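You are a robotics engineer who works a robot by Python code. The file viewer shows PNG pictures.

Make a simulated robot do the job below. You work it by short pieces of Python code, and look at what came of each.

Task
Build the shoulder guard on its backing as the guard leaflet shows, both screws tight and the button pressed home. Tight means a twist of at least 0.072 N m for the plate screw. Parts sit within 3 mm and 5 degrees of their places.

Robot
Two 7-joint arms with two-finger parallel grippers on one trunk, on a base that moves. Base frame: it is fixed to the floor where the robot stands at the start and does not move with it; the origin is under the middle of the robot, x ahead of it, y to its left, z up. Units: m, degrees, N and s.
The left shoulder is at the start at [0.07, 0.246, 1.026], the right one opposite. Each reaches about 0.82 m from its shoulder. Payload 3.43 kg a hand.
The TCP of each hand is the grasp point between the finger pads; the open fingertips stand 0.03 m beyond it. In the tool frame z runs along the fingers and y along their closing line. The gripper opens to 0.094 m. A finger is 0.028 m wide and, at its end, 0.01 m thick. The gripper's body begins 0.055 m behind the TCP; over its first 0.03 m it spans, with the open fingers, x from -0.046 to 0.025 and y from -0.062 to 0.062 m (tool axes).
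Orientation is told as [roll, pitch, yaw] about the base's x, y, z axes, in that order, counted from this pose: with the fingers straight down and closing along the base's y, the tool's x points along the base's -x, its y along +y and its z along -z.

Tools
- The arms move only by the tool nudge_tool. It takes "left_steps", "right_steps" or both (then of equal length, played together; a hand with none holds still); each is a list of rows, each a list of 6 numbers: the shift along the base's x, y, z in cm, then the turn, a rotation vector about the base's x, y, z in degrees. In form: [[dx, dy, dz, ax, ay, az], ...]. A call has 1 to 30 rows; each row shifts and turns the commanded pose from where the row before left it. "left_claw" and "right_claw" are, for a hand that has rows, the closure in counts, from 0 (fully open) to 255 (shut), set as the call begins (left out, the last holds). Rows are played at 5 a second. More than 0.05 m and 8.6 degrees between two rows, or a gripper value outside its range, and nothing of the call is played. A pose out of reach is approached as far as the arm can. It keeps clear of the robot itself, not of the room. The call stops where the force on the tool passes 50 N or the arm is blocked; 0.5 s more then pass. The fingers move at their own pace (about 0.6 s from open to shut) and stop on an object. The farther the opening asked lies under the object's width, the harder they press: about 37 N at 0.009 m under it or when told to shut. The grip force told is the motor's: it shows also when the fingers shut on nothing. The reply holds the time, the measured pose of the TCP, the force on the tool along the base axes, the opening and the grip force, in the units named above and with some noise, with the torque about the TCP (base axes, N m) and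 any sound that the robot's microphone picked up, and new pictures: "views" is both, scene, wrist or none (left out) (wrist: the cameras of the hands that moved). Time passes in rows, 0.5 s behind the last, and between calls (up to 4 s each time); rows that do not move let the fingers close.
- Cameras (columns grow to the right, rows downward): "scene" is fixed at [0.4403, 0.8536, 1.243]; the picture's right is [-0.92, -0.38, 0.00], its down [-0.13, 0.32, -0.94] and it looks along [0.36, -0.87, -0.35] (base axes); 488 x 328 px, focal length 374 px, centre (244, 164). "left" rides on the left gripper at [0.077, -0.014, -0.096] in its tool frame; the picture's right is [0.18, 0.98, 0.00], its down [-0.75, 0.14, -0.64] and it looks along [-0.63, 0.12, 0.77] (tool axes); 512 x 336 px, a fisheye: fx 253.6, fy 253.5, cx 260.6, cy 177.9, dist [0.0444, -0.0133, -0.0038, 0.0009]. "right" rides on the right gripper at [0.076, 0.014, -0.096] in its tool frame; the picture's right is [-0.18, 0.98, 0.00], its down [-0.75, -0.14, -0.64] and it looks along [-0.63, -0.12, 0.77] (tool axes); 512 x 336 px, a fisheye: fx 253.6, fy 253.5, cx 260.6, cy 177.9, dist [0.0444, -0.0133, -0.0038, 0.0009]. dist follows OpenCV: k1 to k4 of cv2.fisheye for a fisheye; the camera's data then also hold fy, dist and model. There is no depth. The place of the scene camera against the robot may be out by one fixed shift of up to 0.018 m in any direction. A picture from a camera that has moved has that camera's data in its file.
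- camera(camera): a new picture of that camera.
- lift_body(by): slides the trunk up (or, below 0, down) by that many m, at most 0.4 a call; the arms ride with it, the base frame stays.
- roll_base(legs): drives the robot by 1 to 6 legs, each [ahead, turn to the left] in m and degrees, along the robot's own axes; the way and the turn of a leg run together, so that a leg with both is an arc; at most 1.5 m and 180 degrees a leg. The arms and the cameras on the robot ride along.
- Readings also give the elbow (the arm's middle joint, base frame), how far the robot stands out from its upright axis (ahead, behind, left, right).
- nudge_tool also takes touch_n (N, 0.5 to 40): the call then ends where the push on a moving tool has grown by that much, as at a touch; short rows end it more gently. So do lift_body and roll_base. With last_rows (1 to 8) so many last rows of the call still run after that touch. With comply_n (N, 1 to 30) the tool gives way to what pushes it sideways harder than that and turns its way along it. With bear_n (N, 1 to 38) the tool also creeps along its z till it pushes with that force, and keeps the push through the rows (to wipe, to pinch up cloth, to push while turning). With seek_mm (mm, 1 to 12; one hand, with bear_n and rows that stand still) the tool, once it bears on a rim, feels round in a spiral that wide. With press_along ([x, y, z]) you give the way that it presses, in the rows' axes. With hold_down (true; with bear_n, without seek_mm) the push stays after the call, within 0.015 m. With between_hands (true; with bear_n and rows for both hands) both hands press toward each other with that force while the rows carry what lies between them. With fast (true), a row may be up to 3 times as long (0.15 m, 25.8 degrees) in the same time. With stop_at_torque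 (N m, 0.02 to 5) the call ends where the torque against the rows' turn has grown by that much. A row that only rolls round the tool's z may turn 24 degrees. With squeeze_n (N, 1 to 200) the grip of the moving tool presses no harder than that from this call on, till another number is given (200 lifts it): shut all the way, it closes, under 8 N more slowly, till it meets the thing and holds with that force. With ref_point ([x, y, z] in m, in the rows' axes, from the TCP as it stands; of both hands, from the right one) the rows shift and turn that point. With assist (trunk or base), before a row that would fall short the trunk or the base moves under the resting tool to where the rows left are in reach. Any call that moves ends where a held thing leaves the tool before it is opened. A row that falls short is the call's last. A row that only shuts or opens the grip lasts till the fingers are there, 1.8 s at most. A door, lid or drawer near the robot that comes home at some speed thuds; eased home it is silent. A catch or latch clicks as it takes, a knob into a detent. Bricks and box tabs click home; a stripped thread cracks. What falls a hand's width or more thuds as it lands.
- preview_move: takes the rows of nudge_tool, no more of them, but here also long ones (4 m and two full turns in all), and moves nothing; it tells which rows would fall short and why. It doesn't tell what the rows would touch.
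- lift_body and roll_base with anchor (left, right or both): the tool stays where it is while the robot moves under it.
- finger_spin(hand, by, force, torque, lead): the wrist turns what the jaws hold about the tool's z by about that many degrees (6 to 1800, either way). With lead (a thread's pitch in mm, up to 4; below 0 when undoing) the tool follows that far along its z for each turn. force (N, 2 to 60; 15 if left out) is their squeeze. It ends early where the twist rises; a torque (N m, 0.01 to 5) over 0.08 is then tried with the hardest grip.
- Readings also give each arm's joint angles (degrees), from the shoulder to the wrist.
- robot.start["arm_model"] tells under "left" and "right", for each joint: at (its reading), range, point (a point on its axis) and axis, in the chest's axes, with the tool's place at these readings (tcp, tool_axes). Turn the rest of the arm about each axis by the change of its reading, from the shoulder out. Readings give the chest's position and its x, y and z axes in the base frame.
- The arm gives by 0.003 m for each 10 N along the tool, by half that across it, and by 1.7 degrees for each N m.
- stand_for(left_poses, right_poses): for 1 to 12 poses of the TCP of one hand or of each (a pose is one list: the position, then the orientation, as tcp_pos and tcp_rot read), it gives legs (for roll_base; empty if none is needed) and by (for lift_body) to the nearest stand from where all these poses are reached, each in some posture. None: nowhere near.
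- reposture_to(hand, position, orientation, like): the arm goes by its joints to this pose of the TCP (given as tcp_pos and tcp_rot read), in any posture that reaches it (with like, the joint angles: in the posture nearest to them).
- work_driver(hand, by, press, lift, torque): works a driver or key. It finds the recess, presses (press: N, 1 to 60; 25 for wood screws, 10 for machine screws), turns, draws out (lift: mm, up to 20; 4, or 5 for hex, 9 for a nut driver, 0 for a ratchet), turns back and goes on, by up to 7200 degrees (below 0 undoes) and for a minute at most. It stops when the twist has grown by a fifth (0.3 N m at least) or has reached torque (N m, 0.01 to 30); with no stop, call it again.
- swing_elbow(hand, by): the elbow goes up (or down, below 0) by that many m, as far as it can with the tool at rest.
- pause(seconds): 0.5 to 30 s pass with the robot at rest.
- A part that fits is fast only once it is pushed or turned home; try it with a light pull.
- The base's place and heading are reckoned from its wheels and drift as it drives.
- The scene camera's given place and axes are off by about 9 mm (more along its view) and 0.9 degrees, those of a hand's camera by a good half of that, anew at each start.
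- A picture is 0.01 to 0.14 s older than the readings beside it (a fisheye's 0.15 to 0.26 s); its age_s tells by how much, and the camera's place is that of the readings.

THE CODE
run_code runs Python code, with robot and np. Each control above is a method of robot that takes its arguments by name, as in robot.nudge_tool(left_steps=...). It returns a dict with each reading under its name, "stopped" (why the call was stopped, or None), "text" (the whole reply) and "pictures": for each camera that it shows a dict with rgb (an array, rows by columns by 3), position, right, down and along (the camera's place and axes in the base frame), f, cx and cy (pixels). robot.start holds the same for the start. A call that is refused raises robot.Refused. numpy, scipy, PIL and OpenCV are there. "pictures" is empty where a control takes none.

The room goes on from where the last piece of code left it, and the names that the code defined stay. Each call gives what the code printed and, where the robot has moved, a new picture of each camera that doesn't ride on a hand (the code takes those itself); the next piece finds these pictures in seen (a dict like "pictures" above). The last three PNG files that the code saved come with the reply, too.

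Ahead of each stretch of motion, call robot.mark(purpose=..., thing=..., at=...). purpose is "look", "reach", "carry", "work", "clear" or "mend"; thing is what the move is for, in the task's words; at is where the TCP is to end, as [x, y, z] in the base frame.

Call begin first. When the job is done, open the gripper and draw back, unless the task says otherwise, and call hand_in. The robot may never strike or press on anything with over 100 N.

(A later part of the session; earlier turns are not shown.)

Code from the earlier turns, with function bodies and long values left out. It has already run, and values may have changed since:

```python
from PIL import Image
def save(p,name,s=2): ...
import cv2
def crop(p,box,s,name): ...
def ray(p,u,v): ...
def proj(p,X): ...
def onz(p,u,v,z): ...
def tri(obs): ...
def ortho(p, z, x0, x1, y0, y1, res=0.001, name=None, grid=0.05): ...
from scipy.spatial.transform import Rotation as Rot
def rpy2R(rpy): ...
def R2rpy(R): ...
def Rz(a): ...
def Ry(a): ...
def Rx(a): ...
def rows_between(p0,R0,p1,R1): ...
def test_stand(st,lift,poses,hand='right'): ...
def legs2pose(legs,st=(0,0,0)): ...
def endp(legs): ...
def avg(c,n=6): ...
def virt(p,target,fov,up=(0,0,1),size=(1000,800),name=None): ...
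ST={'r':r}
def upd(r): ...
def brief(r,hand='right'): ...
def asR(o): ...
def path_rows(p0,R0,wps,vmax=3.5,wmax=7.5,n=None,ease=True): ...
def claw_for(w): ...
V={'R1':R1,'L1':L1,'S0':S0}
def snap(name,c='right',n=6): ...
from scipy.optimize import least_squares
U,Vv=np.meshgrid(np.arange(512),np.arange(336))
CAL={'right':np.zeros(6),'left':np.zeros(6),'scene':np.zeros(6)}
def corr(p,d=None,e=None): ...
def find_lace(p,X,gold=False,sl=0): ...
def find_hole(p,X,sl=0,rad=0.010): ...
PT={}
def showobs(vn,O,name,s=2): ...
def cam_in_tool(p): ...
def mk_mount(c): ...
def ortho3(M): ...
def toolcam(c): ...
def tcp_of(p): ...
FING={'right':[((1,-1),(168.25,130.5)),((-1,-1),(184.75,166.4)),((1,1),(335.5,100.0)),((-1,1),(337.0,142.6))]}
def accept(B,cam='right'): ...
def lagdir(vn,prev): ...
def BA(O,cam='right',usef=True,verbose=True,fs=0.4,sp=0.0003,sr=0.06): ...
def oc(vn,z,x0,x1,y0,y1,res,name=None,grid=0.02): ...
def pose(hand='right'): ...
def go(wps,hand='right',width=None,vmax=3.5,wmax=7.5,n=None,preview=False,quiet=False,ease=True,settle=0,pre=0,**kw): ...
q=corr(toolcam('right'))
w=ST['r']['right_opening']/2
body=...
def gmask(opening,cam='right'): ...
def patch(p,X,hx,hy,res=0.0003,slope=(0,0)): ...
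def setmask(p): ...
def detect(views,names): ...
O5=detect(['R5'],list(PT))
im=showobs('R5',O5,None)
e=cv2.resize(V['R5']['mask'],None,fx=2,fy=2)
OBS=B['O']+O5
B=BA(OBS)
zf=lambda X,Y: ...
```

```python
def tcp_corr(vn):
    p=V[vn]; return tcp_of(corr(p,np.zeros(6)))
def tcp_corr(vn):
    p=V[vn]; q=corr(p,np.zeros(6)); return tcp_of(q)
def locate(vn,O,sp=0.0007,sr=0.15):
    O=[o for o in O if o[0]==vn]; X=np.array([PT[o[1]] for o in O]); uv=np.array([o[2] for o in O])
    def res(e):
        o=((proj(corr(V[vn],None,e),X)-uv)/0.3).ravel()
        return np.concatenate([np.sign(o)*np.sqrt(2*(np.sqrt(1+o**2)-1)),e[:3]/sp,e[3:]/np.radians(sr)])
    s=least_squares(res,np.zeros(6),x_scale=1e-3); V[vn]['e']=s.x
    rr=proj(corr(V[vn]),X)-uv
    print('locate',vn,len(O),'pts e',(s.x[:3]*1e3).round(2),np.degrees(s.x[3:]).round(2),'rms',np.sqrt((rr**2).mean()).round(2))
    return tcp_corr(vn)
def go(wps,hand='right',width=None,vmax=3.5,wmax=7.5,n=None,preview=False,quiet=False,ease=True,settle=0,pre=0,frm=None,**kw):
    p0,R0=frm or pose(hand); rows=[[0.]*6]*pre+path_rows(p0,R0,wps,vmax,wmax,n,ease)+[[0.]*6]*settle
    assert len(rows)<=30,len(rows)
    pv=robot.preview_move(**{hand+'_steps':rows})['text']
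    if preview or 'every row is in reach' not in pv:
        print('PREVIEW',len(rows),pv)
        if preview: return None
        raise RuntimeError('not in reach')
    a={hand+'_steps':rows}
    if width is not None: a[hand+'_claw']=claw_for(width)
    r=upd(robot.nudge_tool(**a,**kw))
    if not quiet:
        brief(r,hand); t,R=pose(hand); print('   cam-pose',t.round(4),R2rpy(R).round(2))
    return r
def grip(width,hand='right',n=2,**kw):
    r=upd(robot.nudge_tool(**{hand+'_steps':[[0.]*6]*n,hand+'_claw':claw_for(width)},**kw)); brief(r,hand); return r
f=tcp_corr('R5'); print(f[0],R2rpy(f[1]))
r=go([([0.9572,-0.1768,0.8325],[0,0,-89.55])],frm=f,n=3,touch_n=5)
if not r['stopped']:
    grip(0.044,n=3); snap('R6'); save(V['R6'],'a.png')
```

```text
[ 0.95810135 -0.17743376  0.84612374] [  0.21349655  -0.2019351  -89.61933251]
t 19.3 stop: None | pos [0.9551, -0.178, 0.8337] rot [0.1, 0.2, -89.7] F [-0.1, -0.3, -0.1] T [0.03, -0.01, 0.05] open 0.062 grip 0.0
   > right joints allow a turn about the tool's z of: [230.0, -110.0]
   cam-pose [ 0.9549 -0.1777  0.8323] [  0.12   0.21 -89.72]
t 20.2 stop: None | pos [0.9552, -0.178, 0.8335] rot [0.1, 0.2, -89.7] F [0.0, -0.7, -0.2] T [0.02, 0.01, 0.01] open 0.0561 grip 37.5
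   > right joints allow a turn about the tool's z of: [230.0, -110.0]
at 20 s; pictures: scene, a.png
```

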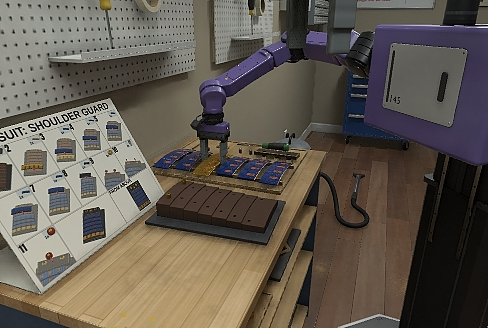

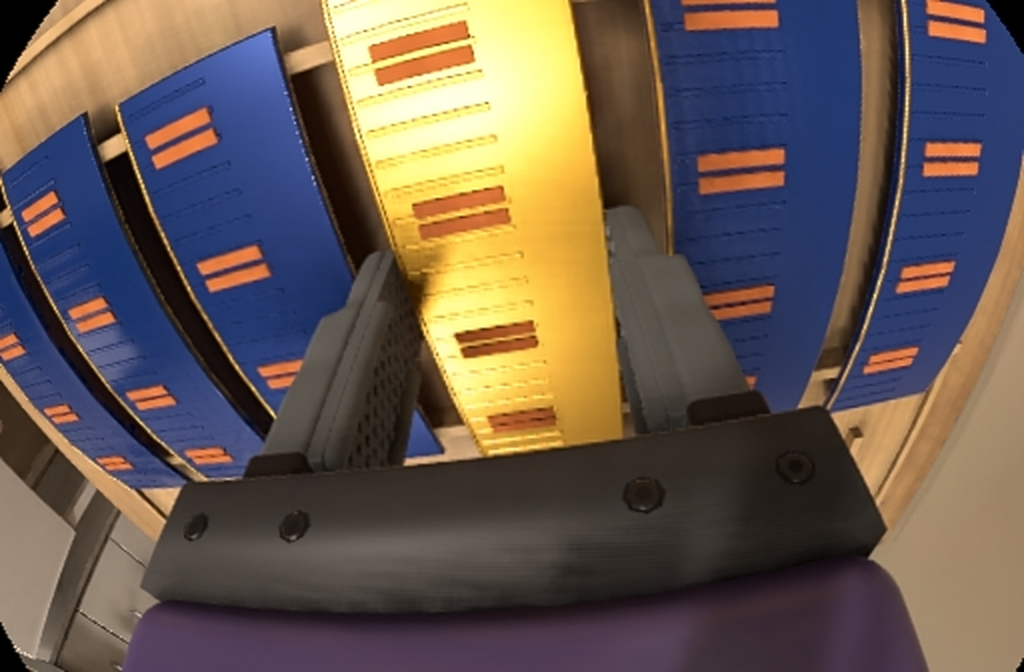

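```python
LACE=np.array([[-0.0075,0.0621,-0.0044],[-0.0075,0.0211,0],[-0.0075,-0.0211,0],[-0.0075,-0.0621,-0.0044]])
def lame_in_hand(vn,gold=False,guess=None,show=None):
    # lame frame: x to its rear edge, y along it, z up; origin at lace level over its middle. Returned in the tool frame.
    p=V[vn]; setmask(p); t,R=tcp_corr(vn)
    R_tl0=rpy2R([0,0,-90]).T
    c0=np.array([0,0,0.025]) if guess is None else guess[0]
    x=np.zeros(6)
    if guess is not None: x[3:]=Rot.from_matrix(guess[1]@R_tl0.T).as_rotvec()
    for it in range(2):
        Rtl=Rot.from_rotvec(x[3:]).as_matrix()@R_tl0; O=[]
        for j in range(4):
            Xw=t+R@(c0+x[:3]+Rtl@LACE[j])
            o=find_lace(p,Xw,gold,[-0.17,-0.06,0.06,0.17][j])
            if o is not None and 150<o[1]<300: O.append((j,o[0]))
        q=corr(toolcam('right'))
        def res(x):
            Rtl=Rot.from_rotvec(x[3:]).as_matrix()@R_tl0
            rr=[(proj(q,c0+x[:3]+Rtl@LACE[j])-uv)/0.3 for j,uv in O]
            return np.concatenate(rr+[x[:3]/0.005,x[3:]/np.radians([0.3,0.5,2])])
        s=least_squares(res,x,x_scale=1e-3); x=s.x
    c=c0+x[:3]; Rtl=Rot.from_rotvec(x[3:]).as_matrix()@R_tl0
    print('lame in tool: c mm',(c*1e3).round(2),'rot',np.degrees(x[3:]).round(2),'laces',[j for j,_ in O],'res',(s.fun[:2*len(O)]*0.3).round(2))
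    print('   world',(t+R@c).round(4),Rot.from_matrix(R@Rtl).as_euler('xyz',degrees=True).round(2))
    return c,Rtl
O6=detect(['R6'],[k for k in PT if k.startswith('lace') and k[4]!='3']); f=locate('R6',O6); print(f[0].round(4),R2rpy(f[1]).round(2))
G=lame_in_hand('R6',True)
crop(V['R6'],(170,90,350,200),7,'a.png')
```

```text
locate R6 10 pts e [ 0.89 -0.36 -0.01] [ 0.04 -0.04  0.09] rms 0.09
[ 0.9561 -0.178   0.8321] [  0.16   0.27 -89.63]
lame in tool: c mm [ 1.39  0.26 24.14] rot [-0.04 -0.05 -0.08] laces [0, 1, 2, 3] res [-0.3   0.09  0.71 -0.24 -0.52  0.24  0.08 -0.09]
   world [ 0.9564 -0.1765  0.808 ] [ 0.22 -0.2   0.45]
at 20 s; pictures: a.png
```

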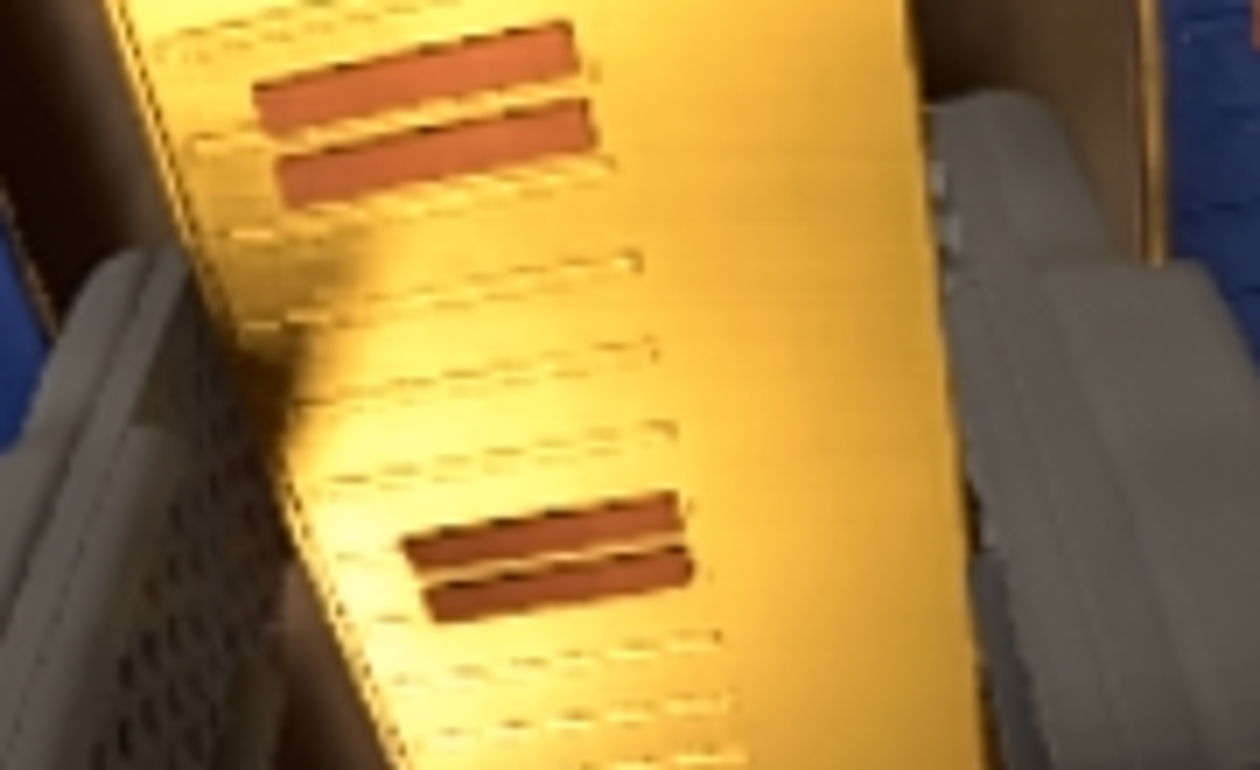

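```python
robot.mark(purpose='carry',thing='gold lame',at=[0.70,0.098,0.842])
r=go([([0.953,-0.175,0.875],[0,0,-89.6]),([0.87,-0.08,0.915],[0,0,-88.5]),([0.702,0.098,0.90],[0,0,-86])],settle=2)
snap('R7'); snap('S7','scene'); save(V['R7'],'a.png'); crop(V['S7'],(190,130,320,250),8,'b.png')
G=lame_in_hand('R7',True,G)
```

```text
t 23.5 stop: None | pos [0.7021, 0.0992, 0.9017] rot [0.0, 0.0, -86.0] F [0.3, -0.2, -0.4] T [0.01, -0.03, 0.01] open 0.0557 grip 37.2
   > right joints allow a turn about the tool's z of: [180.0, -170.0]
   cam-pose [0.7025 0.0992 0.9004] [-5.000e-02 -3.000e-02 -8.603e+01]
lame in tool: c mm [ 0.91 -0.33 25.38] rot [ 0.16 -0.54 -0.87] laces [0, 1, 2, 3] res [ 0.59 -0.27 -0.89  0.47 -0.18  0.03  0.55 -0.29]
   world [0.7021 0.1    0.8751] [-0.57  0.22  4.84]
at 24 s; pictures: scene, a.png, b.png
```

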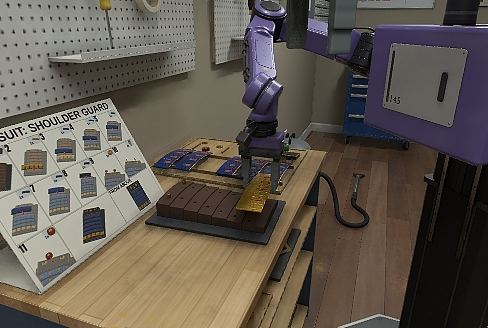

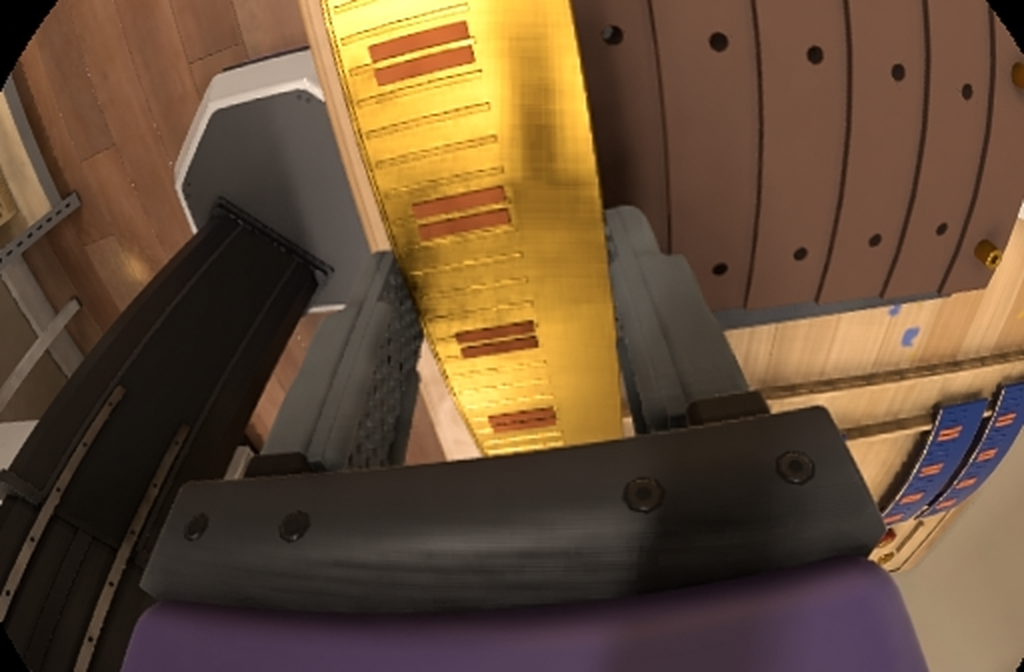

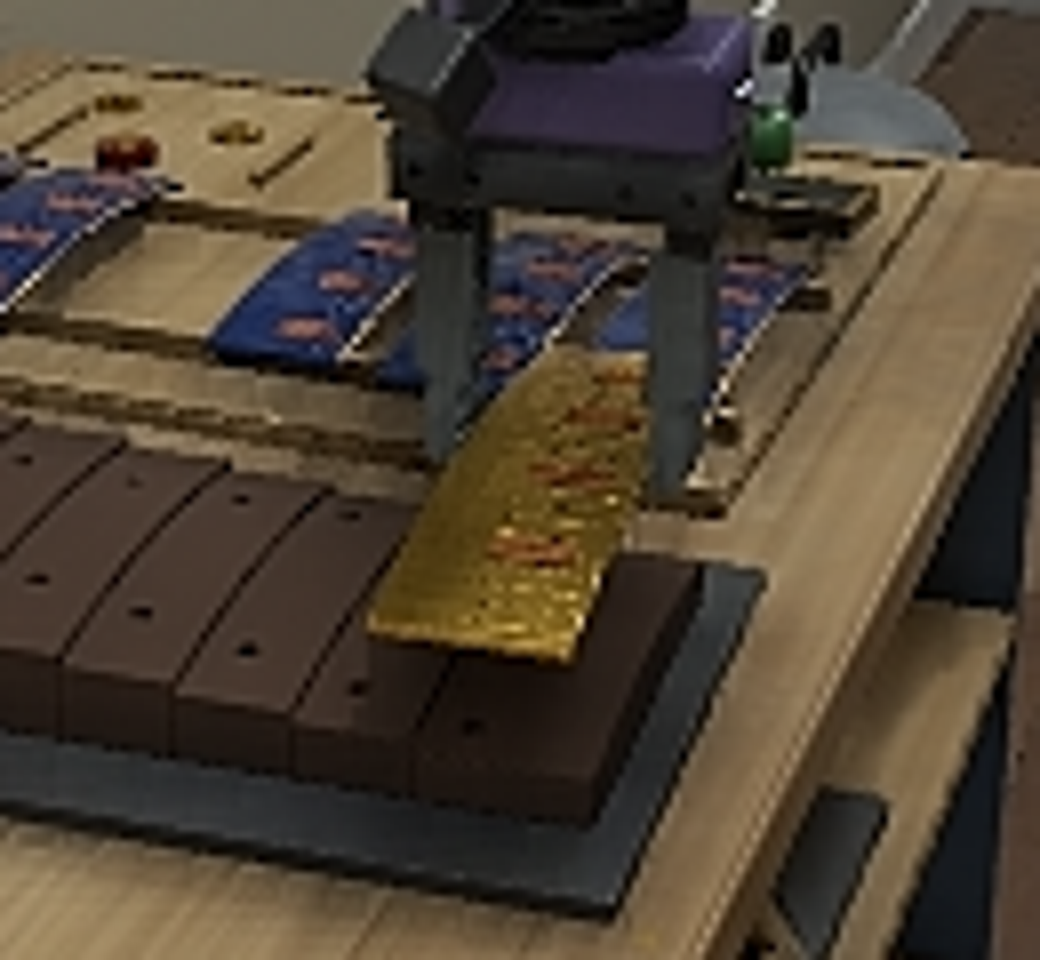

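```python
man={'hole10':(612,35),'hole20':(719,42),'hole30':(815,55),'hole40':(898,72),'hole50':(967,92),'hole21':(720,269),'hole31':(800,254),'hole41':(875,240),'hole51':(941,229)}
setmask(V['R7']); V['R7']['mask'][:]=0
O7=[]
for k,(u,v) in man.items():
    i=int(k[4]); X=onz(corr(V['R7']),u/2-.25,v/2-.25,0.806+0.0042*i)
    o=find_hole(V['R7'],X,[-0.13,0.13][int(k[5])],rad=0.005); O7.append(('R7',k,o[0],o[1])); print(k,o,(np.array([u,v])/2-.25))
O7+=[o for o in detect(['R7'],['lace40','lace41','lace42','lace50','lace51','lace52'])]
OBS=B['O']+O7+O6
B=BA(OBS,sp=0.0005,sr=0.08); accept(B)
for k in sorted(B['P']):
    if k.startswith('hole'): print(k,B['P'][k].round(4),(B['SD'][k]*1e3).round(1))
crop(V['R7'],(280,0,400,60),10,'a.png')
```

```text
hole10 (array([306.57225522,  17.85148969]), np.float32(5.8704967)) [305.75  17.25]
hole20 (array([358.86866891,  20.50041926]), np.float32(6.869388)) [359.25  20.75]
hole30 (array([407.12054654,  27.01572682]), np.float32(6.789075)) [407.25  27.25]
hole40 (array([448.69385473,  35.72647042]), np.float32(6.7591624)) [448.75  35.75]
hole50 (array([483.14081847,  45.39508055]), np.float32(6.659077)) [483.25  45.75]
hole21 (array([359.5171534 , 134.25579726]), np.float32(6.4963408)) [359.75 134.25]
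hole31 (array([399.75023377, 126.60673829]), np.float32(6.6618686)) [399.75 126.75]
hole41 (array([437.12871234, 119.77924483]), np.float32(6.6538386)) [437.25 119.75]
hole51 (array([470.43608561, 114.13753729]), np.float32(6.6201816)) [470.25 114.25]
cal mm [3.82 1.92 2.27] deg [-0.55  0.18  0.47] sd [0.29 0.68 1.12] [0.09 0.1  0.08] finger [-0.16  1.   -0.01]
rms 0.092 median 0.032 n 120
  view R1 [-0.31  0.2   0.97] [-0.07  0.04  0.07] lag 0.0
  view R2 [-0.09 -0.07 -0.09] [0.01 0.02 0.01] lag 0.0226
  view R3 [-0.7   0.14 -0.4 ] [ 0.09  0.04 -0.04] lag 0.0087
  view R4_2 [-0.85 -0.34 -0.42] [-0.04 -0.02 -0.01] lag 0.0
  view R5 [0.63 0.59 0.56] [-0.04  0.09 -0.07] lag 0.0
  view R6 [ 0.71 -0.18 -0.09] [ 0.02 -0.01  0.06] lag 0.0
  view R7 [ 0.38 -0.19  0.2 ] [-0.06 -0.07  0.02] lag 0.0
bad [('R4_2', 'lace31', [-0.8, -0.0])]
hole11 [0.7541 0.0508 0.8056] [0.7 0.5 3.7]
hole20 [0.782  0.1521 0.8159] [0.5 0.6 1.6]
hole21 [0.7884 0.0577 0.8158] [0.4 0.5 1.4]
hole30 [0.8184 0.1495 0.8197] [0.6 0.6 1.5]
hole31 [0.8241 0.0652 0.8196] [0.5 0.5 1.4]
hole40 [0.8549 0.1469 0.8234] [0.7 0.6 1.5]
hole41 [0.86   0.0726 0.8232] [0.5 0.5 1.4]
hole51 [0.8958 0.0801 0.8269] [0.6 0.5 1.4]
at 24 s; pictures: a.png
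```

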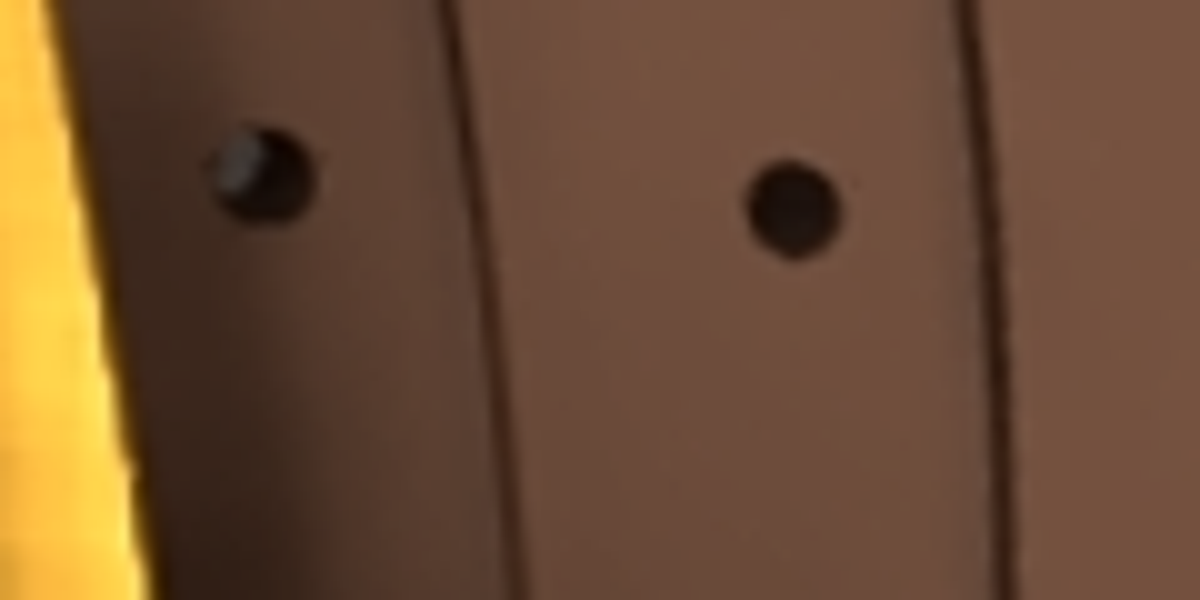

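```python
def bk_hole(b,i,j):
    s=(b[6]-b[7]*i)/2*(1,-1)[j]
    return np.array([b[0],b[1],b[2]])+Rz(b[3])@np.array([b[4]*i,s,b[5]*i-s*s/(2*0.40)])
bk=np.array([0.713,0.0998,0.811,3.9,0.036,0.003,0.1145,0.01])
def fit_bk(O,b0):
    O=[o for o in O if o[1].startswith('hole')]
    def res(b):
        o=np.concatenate([(proj(corr(V[v]),bk_hole(b,int(k[4]),int(k[5])))-uv)/0.3 for v,k,uv,_ in O]); return o
    s=least_squares(res,b0,x_scale=[1e-3,1e-3,1e-3,1,1e-3,1e-3,1e-3,1e-3],loss='soft_l1')
    print('bk',s.x.round(5),'rms',np.sqrt(np.mean(s.fun**2))*0.3,len(O)); print([(o[0],o[1],(r*0.3).round(1).tolist()) for o,r in zip(O,s.fun.reshape(-1,2)) if abs(r).max()>1.3]); return s.x
for i in range(6):
    for j in range(2): PT['hole%d%d'%(i,j)]=bk_hole(bk,i,j)
OH=detect(['R1','R2'],[k for k in PT if k.startswith('hole')])+[o for o in O7 if o[1].startswith('hole') and o[1]!='hole10']
bk=fit_bk(OH,bk)
for i in range(6):
    for j in range(2): PT['hole%d%d'%(i,j)]=bk_hole(bk,i,j)
def bortho(vn,zf,x0,x1,y0,y1,res,name=None,grid=0.01,org=None,yaw=None):
    # view in the backing's axes (origin: between the holes of row 0); zf gives world z
    p=corr(V[vn]); org=bk[:2] if org is None else org; Rb=Rz(bk[3] if yaw is None else yaw)
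    xs=np.arange(x1,x0,-res); ys=np.arange(y1,y0,-res); X,Y=np.meshgrid(xs,ys,indexing='ij')
    W=np.stack([X,Y,np.zeros_like(X)],-1)@Rb.T; W[...,0]+=org[0]; W[...,1]+=org[1]; W[...,2]=zf(X,Y) if callable(zf) else zf
    uv=proj(p,W).astype(np.float32); im=cv2.remap(p['rgb'],uv[...,0],uv[...,1],cv2.INTER_CUBIC).copy()
    if grid:
        for x in np.arange(np.ceil(x0/grid)*grid,x1,grid):
            r=int(round((x1-x)/res)); cv2.putText(im,'%.0f'%(x*1e3),(2,r+4),0,0.4,(0,255,0),1)
            for y in np.arange(np.ceil(y0/grid)*grid,y1,grid):
                c=int(round((y1-y)/res)); cv2.drawMarker(im,(c,r),(0,255,0),cv2.MARKER_CROSS,5,1)
        for y in np.arange(np.ceil(y0/grid)*grid,y1,grid):
            c=int(round((y1-y)/res)); cv2.putText(im,'%.0f'%(y*1e3),(c-10,12),0,0.4,(0,255,0),1)
    if name: Image.fromarray(im).save(name)
    return im
zstep=lambda X,Y: bk[2]+bk[5]*np.clip(np.floor((X+0.023)/bk[4]),0,6)-Y*Y/0.8
bortho('R1',zstep,-0.07,0.26,-0.11,0.11,0.0003,'a.png'); bortho('R7',zstep,0.0,0.26,-0.09,0.09,0.00022,'b.png');
```

```text
bk [7.13010e-01 1.00070e-01 8.12150e-01 3.85303e+00 3.61800e-02 3.24000e-03
 1.14630e-01 1.00400e-02] rms 0.10843786607818116 28
[('R2', 'hole11', [-0.3, -0.6])]
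at 24 s; pictures: a.png, b.png
```

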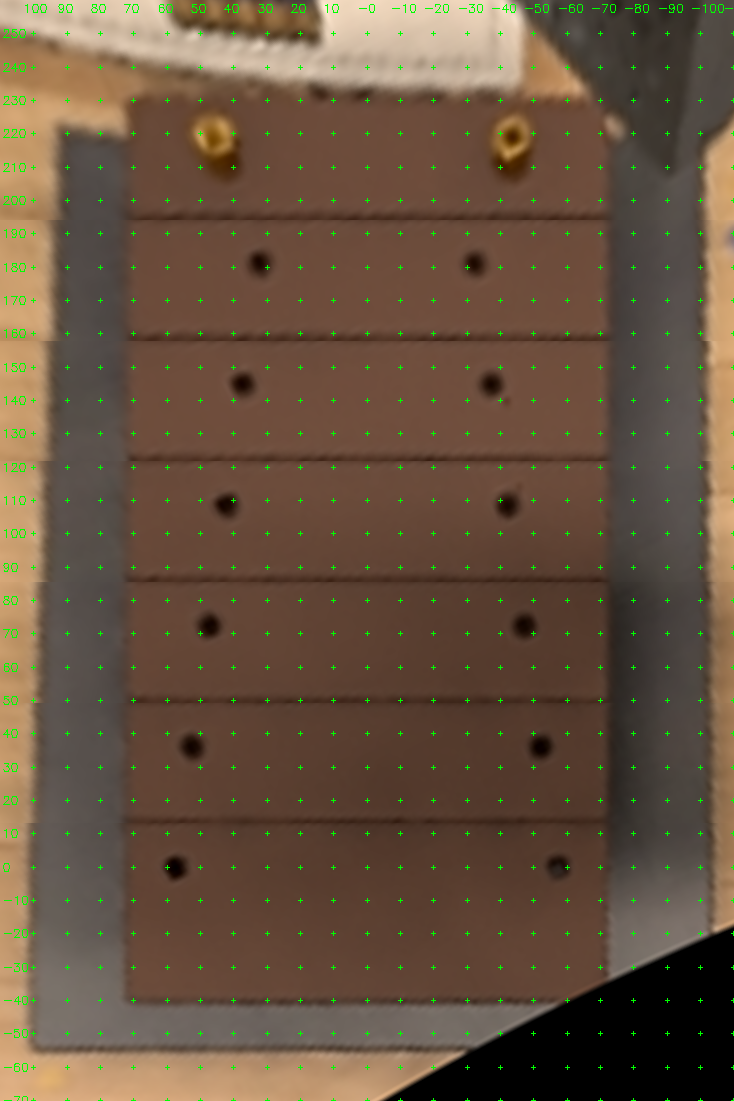

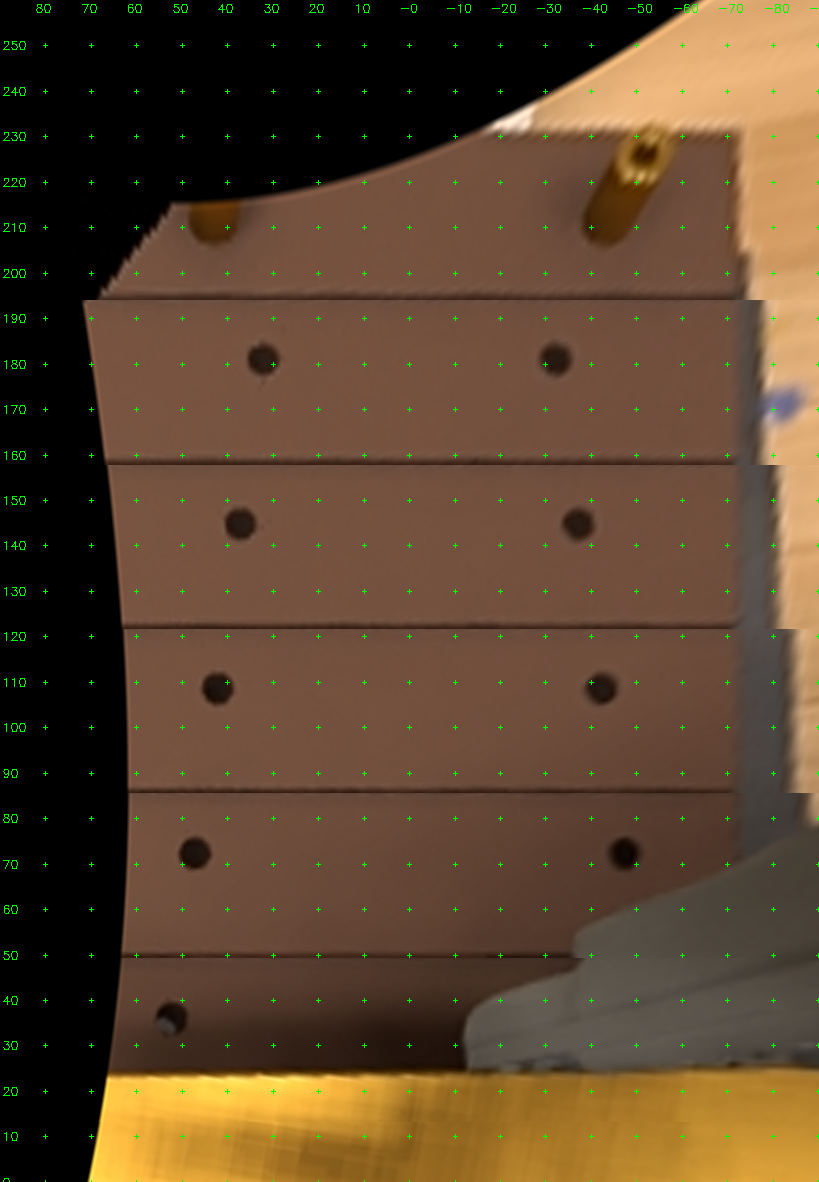

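```python
def locate_bk(vn,names=None,extra=[]):
    p=V[vn]; setmask(p)
    names=names or [k for k in PT if k.startswith('hole')]
    O=[o for o in detect([vn],names) if 5.8<o[3]<7.6]+extra
    print([o[1] for o in O])
    return locate(vn,O)
def lame_goal(i,G,dx=-0.0155,dy=0.0,h=0.0):
    Rb=Rz(bk[3]); c=np.array(bk[:3])+Rb@np.array([bk[4]*i+dx,dy,bk[5]*i+0.0037+h])
    R=Rb@G[1].T
    return c-R@G[0],R
def lame_err(f,G,i):
    t,R=f; c=t+R@G[0]; Rb=Rz(bk[3])
    d=Rb.T@(c-bk[:3])-[bk[4]*i,0,bk[5]*i+0.0037]; a=Rot.from_matrix(Rb.T@R@G[1]).as_euler('xyz',degrees=True)
    print('lame vs row %d: mm'%i,(d*1e3).round(2),'deg',a.round(2)); return d,a
G=lame_in_hand('R6',True)
f=tcp_corr('R7'); lame_err(f,G,0)
r=go([lame_goal(0,G,h=0.017)],frm=f,vmax=2,settle=2)
snap('R8'); save(V['R8'],'a.png')
f=locate_bk('R8',['hole%d%d'%(i,j) for i in range(1,6) for j in range(2)]); lame_err(f,G,0)
```

```text
lame in tool: c mm [ 1.73  0.33 23.56] rot [-0.04 -0.09 -0.15] laces [0, 1, 2, 3] res [-0.31  0.09  0.72 -0.24 -0.51  0.25  0.07 -0.09]
   world [ 0.9562 -0.176   0.8085] [ 0.17 -0.17  0.5 ]
lame vs row 0: mm [-9.67  1.17 61.31] deg [-0.18 -0.06  0.28]
t 24.9 stop: None | pos [0.6973, 0.0981, 0.8578] rot [0.0, 0.0, -86.0] F [0.8, -0.5, -0.9] T [-0.03, -0.02, -0.03] open 0.0557 grip 37.1
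   > right joints allow a turn about the tool's z of: [250.0, -170.0]
   cam-pose [0.699  0.0959 0.8564] [ 2.000e-02  5.000e-02 -8.598e+01]
['hole10', 'hole20', 'hole30', 'hole31', 'hole40', 'hole41']
locate R8 6 pts e [-1.79  2.07 -0.14] [ 0.14  0.14 -0.01] rms 0.12
lame vs row 0: mm [-15.82   1.02  16.73] deg [0.11 0.07 0.32]
at 25 s; pictures: scene, a.png
```

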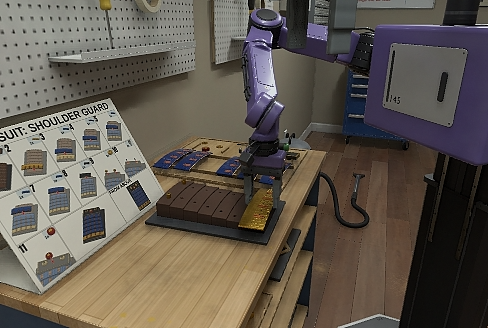

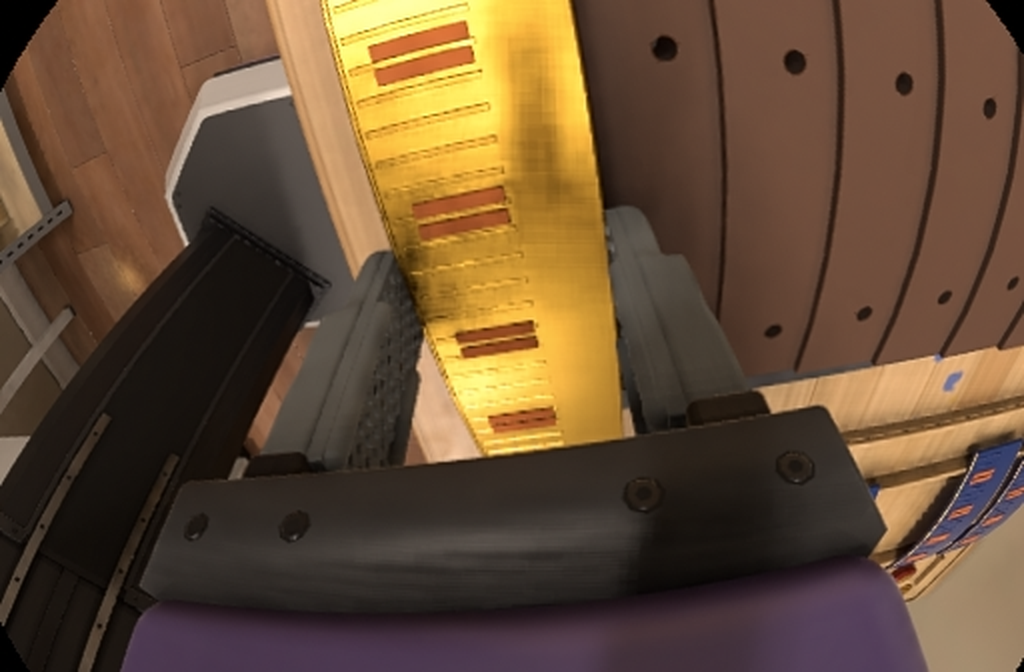

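```python
r=go([lame_goal(0,G,h=0.013),lame_goal(0,G,h=0.003)],frm=f,n=8,ease=False,touch_n=4)
snap('R9'); save(V['R9'],'a.png')
V['R9']['e']=np.concatenate([V['R9']['tcp'][0]*0+np.array(r['right_tcp_pos'])-V['R9']['tcp'][0],np.zeros(3)])
f=locate_bk('R9',['hole%d%d'%(i,j) for i in range(1,6) for j in range(2)]); lame_err(f,G,0)
```

```text
t 27.1 stop: stopped in row 8 (right hand): the force on the tool changed by as much as was asked; the commanded pose now lies on the row's line, as far along as the tool got | pos [0.6967, 0.0968, 0.8481] rot [0.0, 0.0, -86.4] F [0.5, 1.0, 0.9] T [0.01, -0.03, 0.0] open 0.0557 grip 36.8
   > right joints allow a turn about the tool's z of: [250.0, -170.0]
   > stopped in row 8 (right hand): the force on the tool changed by as much as was asked; the commanded pose now lies on the row's line, as far along as the tool got
   cam-pose [0.6978 0.0962 0.8462] [ 2.000e-02  6.000e-02 -8.643e+01]
['hole10', 'hole20', 'hole30', 'hole31', 'hole40', 'hole41']
locate R9 6 pts e [-1.39  0.97 -0.07] [ 0.03  0.07 -0.05] rms 0.11
lame vs row 0: mm [-16.62   0.05   6.71] deg [ 0.01  0.01 -0.18]
at 27 s; pictures: scene, a.png
```

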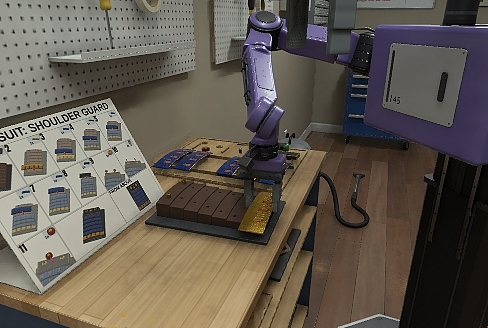

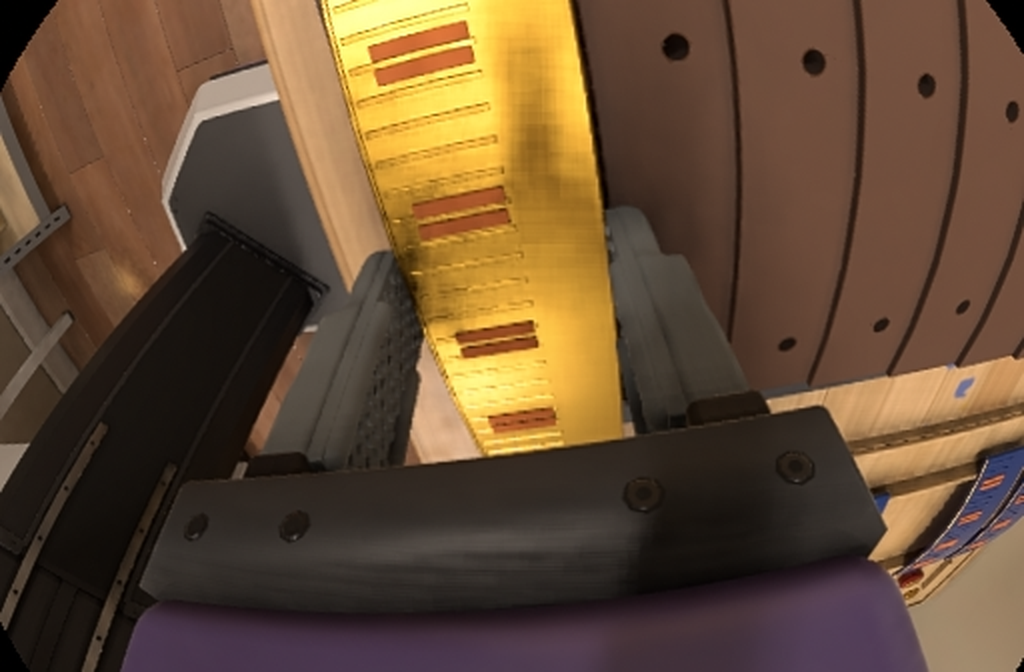

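```python
robot.mark(purpose='work',thing='gold lame',at=[0.697,0.097,0.845])
r=upd(robot.nudge_tool(right_steps=[[0.]*6]*5,bear_n=10)); brief(r)
def fuse(vn,r=None,hand='right'):
    r=r or ST['r']; V[vn]['e']=np.concatenate([0.5*(np.array(r[hand+'_tcp_pos'])-V[vn]['tcp'][0]),np.zeros(3)])
snap('R10'); fuse('R10')
f=locate_bk('R10',['hole%d%d'%(i,j) for i in range(1,6) for j in range(2)]); lame_err(f,G,0)
crop(V['R10'],(170,60,380,200),6,'a.png')
```

```text
t 28.3 stop: None | pos [0.6964, 0.0968, 0.8478] rot [0.5, 0.0, -86.5] F [-0.6, 1.4, 9.1] T [-0.07, -0.3, 0.0] open 0.0557 grip 37.4
   > right joints allow a turn about the tool's z of: [250.0, -170.0]
['hole10', 'hole20', 'hole30', 'hole31', 'hole40', 'hole41']
locate R10 6 pts e [-0.53  1.49 -0.52] [ 0.14  0.07 -0.05] rms 0.1
lame vs row 0: mm [-1.655e+01 -1.000e-02  6.200e+00] deg [ 0.04 -0.52 -0.17]
at 28 s; pictures: scene, a.png
```

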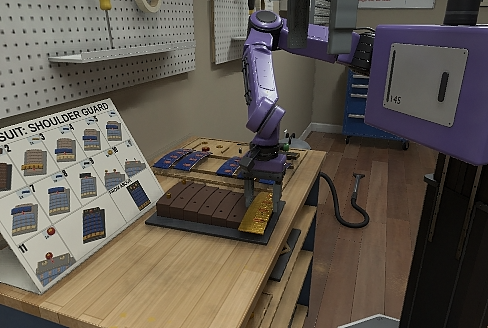

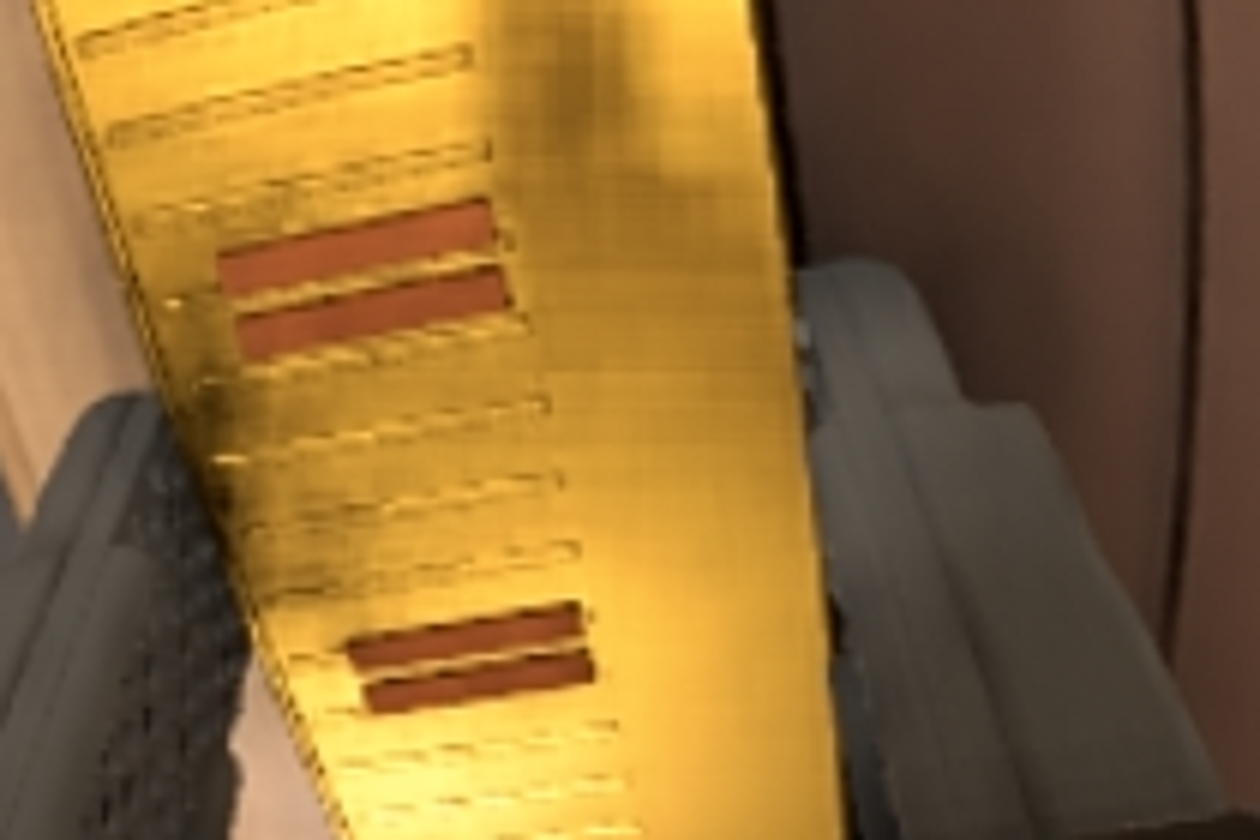

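```python
r=upd(robot.nudge_tool(right_steps=[[0,0,0.05,0,0,0],[0]*6,[0]*6,[0]*6],right_claw=claw_for(0.063))); brief(r)
snap('R11'); fuse('R11')
f=locate_bk('R11',['hole%d%d'%(i,j) for i in range(1,6) for j in range(2)])
G1=lame_in_hand('R11',True,(G[0]+[0,0,0.004],G[1])); lame_err(f,G1,0)
save(V['R11'],'a.png'); snap('S11','scene'); crop(V['S11'],(200,150,300,250),8,'b.png')
```

```text
t 29.5 stop: None | pos [0.697, 0.0967, 0.8477] rot [0.7, 0.0, -86.5] F [0.1, -0.3, 10.3] T [0.0, -0.31, 0.03] open 0.0629 grip 0.0
   > right joints allow a turn about the tool's z of: [250.0, -170.0]
['hole10', 'hole20', 'hole30', 'hole31', 'hole40', 'hole41']
locate R11 6 pts e [-1.75  1.07 -0.38] [ 0.07  0.14 -0.03] rms 0.09
lame in tool: c mm [ 1.96 -0.41 30.1 ] rot [ 0.04 -0.23 -0.5 ] laces [0, 1, 2, 3] res [ 0.09 -0.06 -0.03  0.02 -0.27  0.2   0.23 -0.18]
   world [0.6965 0.0991 0.8156] [-0.19 -0.47  3.99]
lame vs row 0: mm [-16.52   0.18  -0.2 ] deg [-0.19 -0.47  0.13]
at 30 s; pictures: scene, a.png, b.png
```

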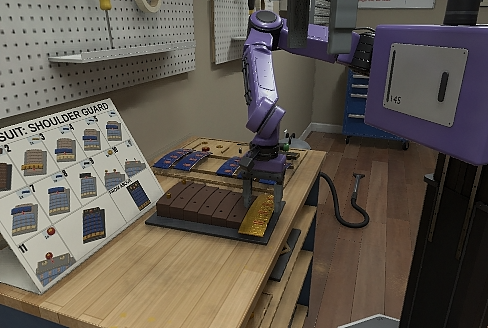

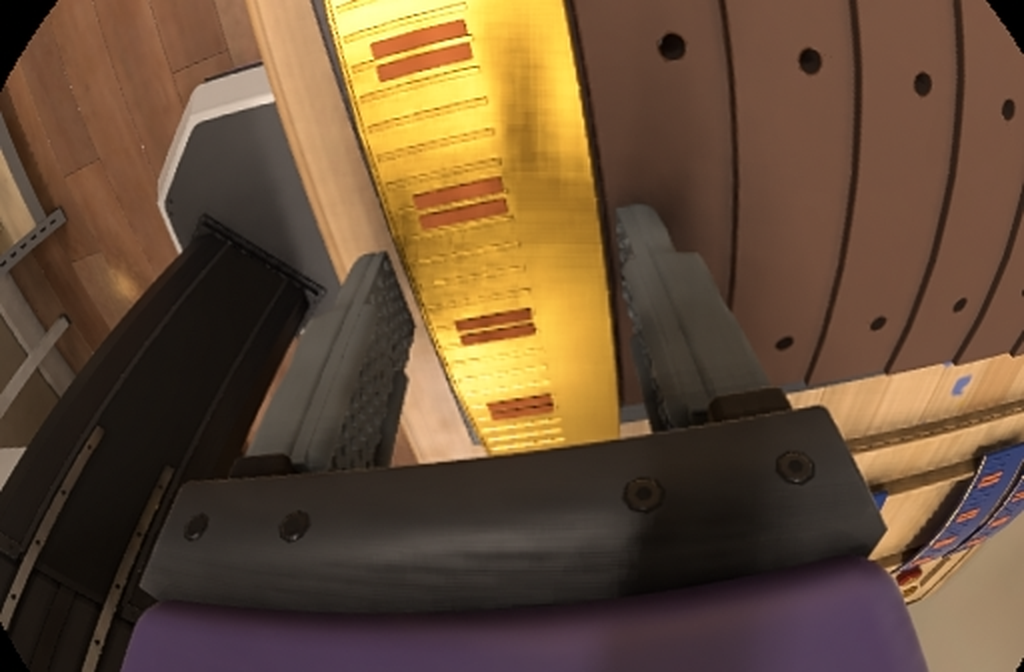

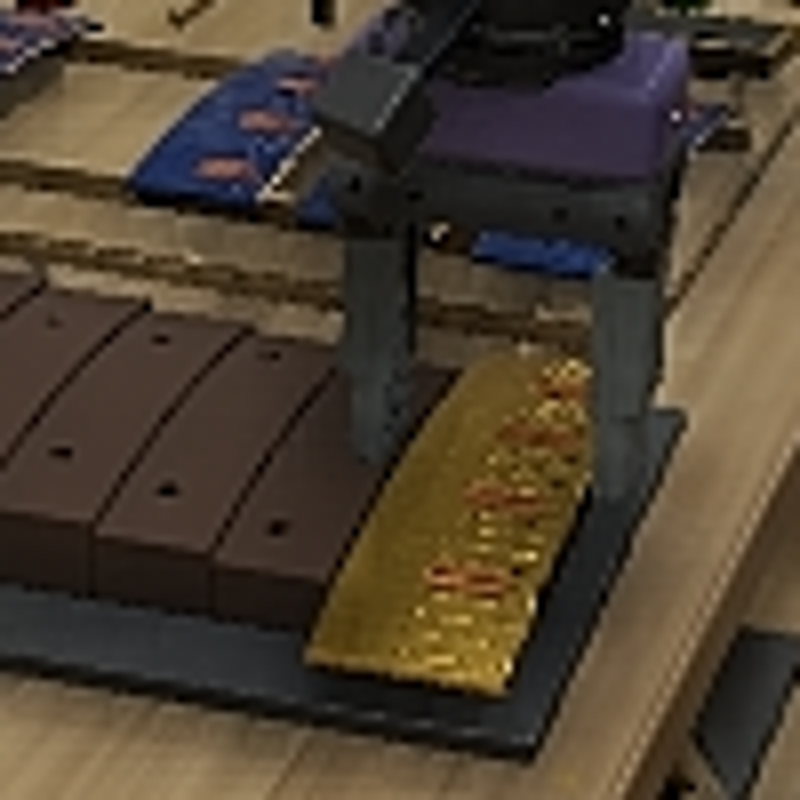

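```python
r=upd(robot.nudge_tool(right_steps=[[0,0,0.45,0,0,0],[0,0,0.3,0,0,0]])); brief(r)
r=upd(robot.nudge_tool(right_steps=[[0.6,0.1,0,0,0,0],[0.6,0.1,-0.1,0,0,0],[0,0,-0.15,0,0,0]],right_claw=claw_for(0.012))); brief(r)
r=upd(robot.nudge_tool(right_steps=[[0.]*6]*5,bear_n=18)); brief(r)
snap('R12'); fuse('R12')
f=locate_bk('R12',['hole%d%d'%(i,j) for i in range(1,6) for j in range(2)]); print(f[0])
Rb=Rz(bk[3]); cw=np.array([0.6965,0.0991,0.8156])
G1=lame_in_hand('R12',True,(f[1].T@(cw-f[0]),f[1].T@Rb)); lame_err(f,G1,0)
save(V['R12'],'a.png')
```

```text
t 30.3 stop: None | pos [0.6962, 0.0964, 0.851] rot [0.1, -0.1, -86.4] F [0.6, 0.0, -0.8] T [-0.01, -0.03, -0.02] open 0.0629 grip 0.1
   > right joints allow a turn about the tool's z of: [250.0, -170.0]
t 31.2 stop: None | pos [0.7095, 0.0982, 0.8494] rot [0.0, -0.1, -86.4] F [0.8, -0.1, 0.1] T [0.01, -0.01, -0.03] open 0.0123 grip 0.0
   > right joints allow a turn about the tool's z of: [180.0, -170.0]
t 32.4 stop: None | pos [0.7091, 0.0971, 0.8458] rot [0.2, 0.0, -86.4] F [1.4, -3.4, 17.1] T [-0.04, 0.0, 0.06] open 0.0123 grip 0.0
   > right joints allow a turn about the tool's z of: [180.0, -170.0]
['hole10', 'hole20', 'hole21', 'hole30', 'hole31', 'hole40', 'hole41']
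locate R12 7 pts e [-0.77  0.28 -0.23] [ 0.02  0.05 -0.06] rms 0.09
[0.7086122  0.09858111 0.84542315]
lame in tool: c mm [  1.13 -12.57  29.65] rot [ 0.    0.   -0.07] laces [0] res [ 0. -0.]
   world [0.6961 0.0989 0.8157] [-0.   -0.22  3.59]
lame vs row 0: mm [-16.94   0.02  -0.12] deg [-0.   -0.22 -0.26]
at 32 s; pictures: scene, a.png
```

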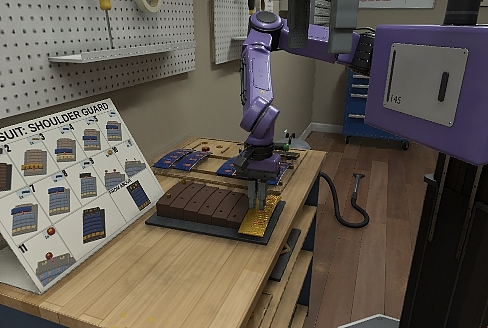

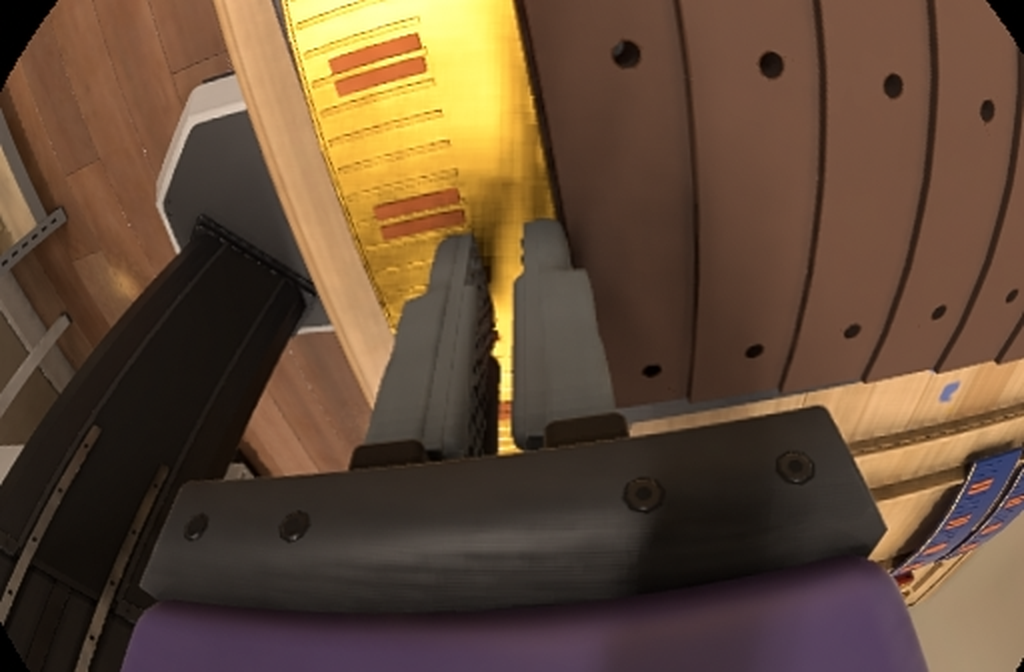

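```python
def tray_lame(i):
    ks=[k for k in ['lace%d%d'%(i,j) for j in range(4)]]
    c=np.mean([PT[k]-Rz(0.45)@LACE[int(k[5])] for k in ks if k!='lace40'],0); return c
for i in (0,1,2,4,5): print(i,tray_lame(i).round(4))
for i in (0,1,2,4,5):
    c=np.array([0.7405+0.0722*i,-0.1778+0.00032*i,0.8078])
    if i>=4:
        for j in range(4): PT['lace%d%d'%(i,j)]=c+Rz(0.45)@LACE[j]
INTRAY=[0,1,2,4,5]
def tray_names(): return ['lace%d%d'%(i,j) for i in INTRAY for j in range(4)]
c=tray_lame(5); print(c)
robot.mark(purpose='reach',thing='longest blue lame',at=[float(c[0]),float(c[1]),0.833])
p0,_=pose()
r=go([(p0+[0.004,-0.003,0.025],[0,0,-86.5]),([0.86,-0.02,0.905],[0,0,-88]),([1.07,-0.165,0.88],[0,0,-89.5]),([c[0],c[1],0.850],[0,0,-89.55])],width=0.062,settle=2)
snap('R13'); fuse('R13'); save(V['R13'],'a.png')
O=detect(['R13'],tray_names()); f=locate('R13',O,sp=0.001); print(f[0].round(4),R2rpy(f[1]).round(2),[o[1] for o in O])
zf=lambda X,Y: 0.8072-(Y+0.1765)**2/(2*0.40)
oc('R13',zf,0.98,1.16,-0.40,-0.10,0.00025,'b.png',0.01);
```

```text
0 [ 0.7405 -0.1774  0.8082]
1 [ 0.8125 -0.1771  0.808 ]
2 [ 0.8848 -0.1766  0.8081]
4 [ 1.0295 -0.1758  0.808 ]
5 [ 1.1017 -0.1752  0.808 ]
[ 1.1015 -0.1762  0.8078]
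t 36.4 stop: None | pos [1.1015, -0.1772, 0.8434] rot [-0.3, -0.1, -89.4] F [-0.3, 0.2, -1.3] T [-0.02, -0.02, 0.01] open 0.0619 grip 0.0
   > right joints allow a turn about the tool's z of: [260.0, -80.0]
   cam-pose [ 1.1011 -0.1776  0.8428] [ -0.27  -0.17 -89.37]
locate R13 9 pts e [ 1.65  0.34 -0.5 ] [-0.    0.07 -0.12] rms 0.33
[ 1.1025 -0.1773  0.8423] [ -0.34  -0.17 -89.49] ['lace13', 'lace21', 'lace22', 'lace23', 'lace40', 'lace41', 'lace50', 'lace51', 'lace52']
at 36 s; pictures: scene, a.png, b.png
```

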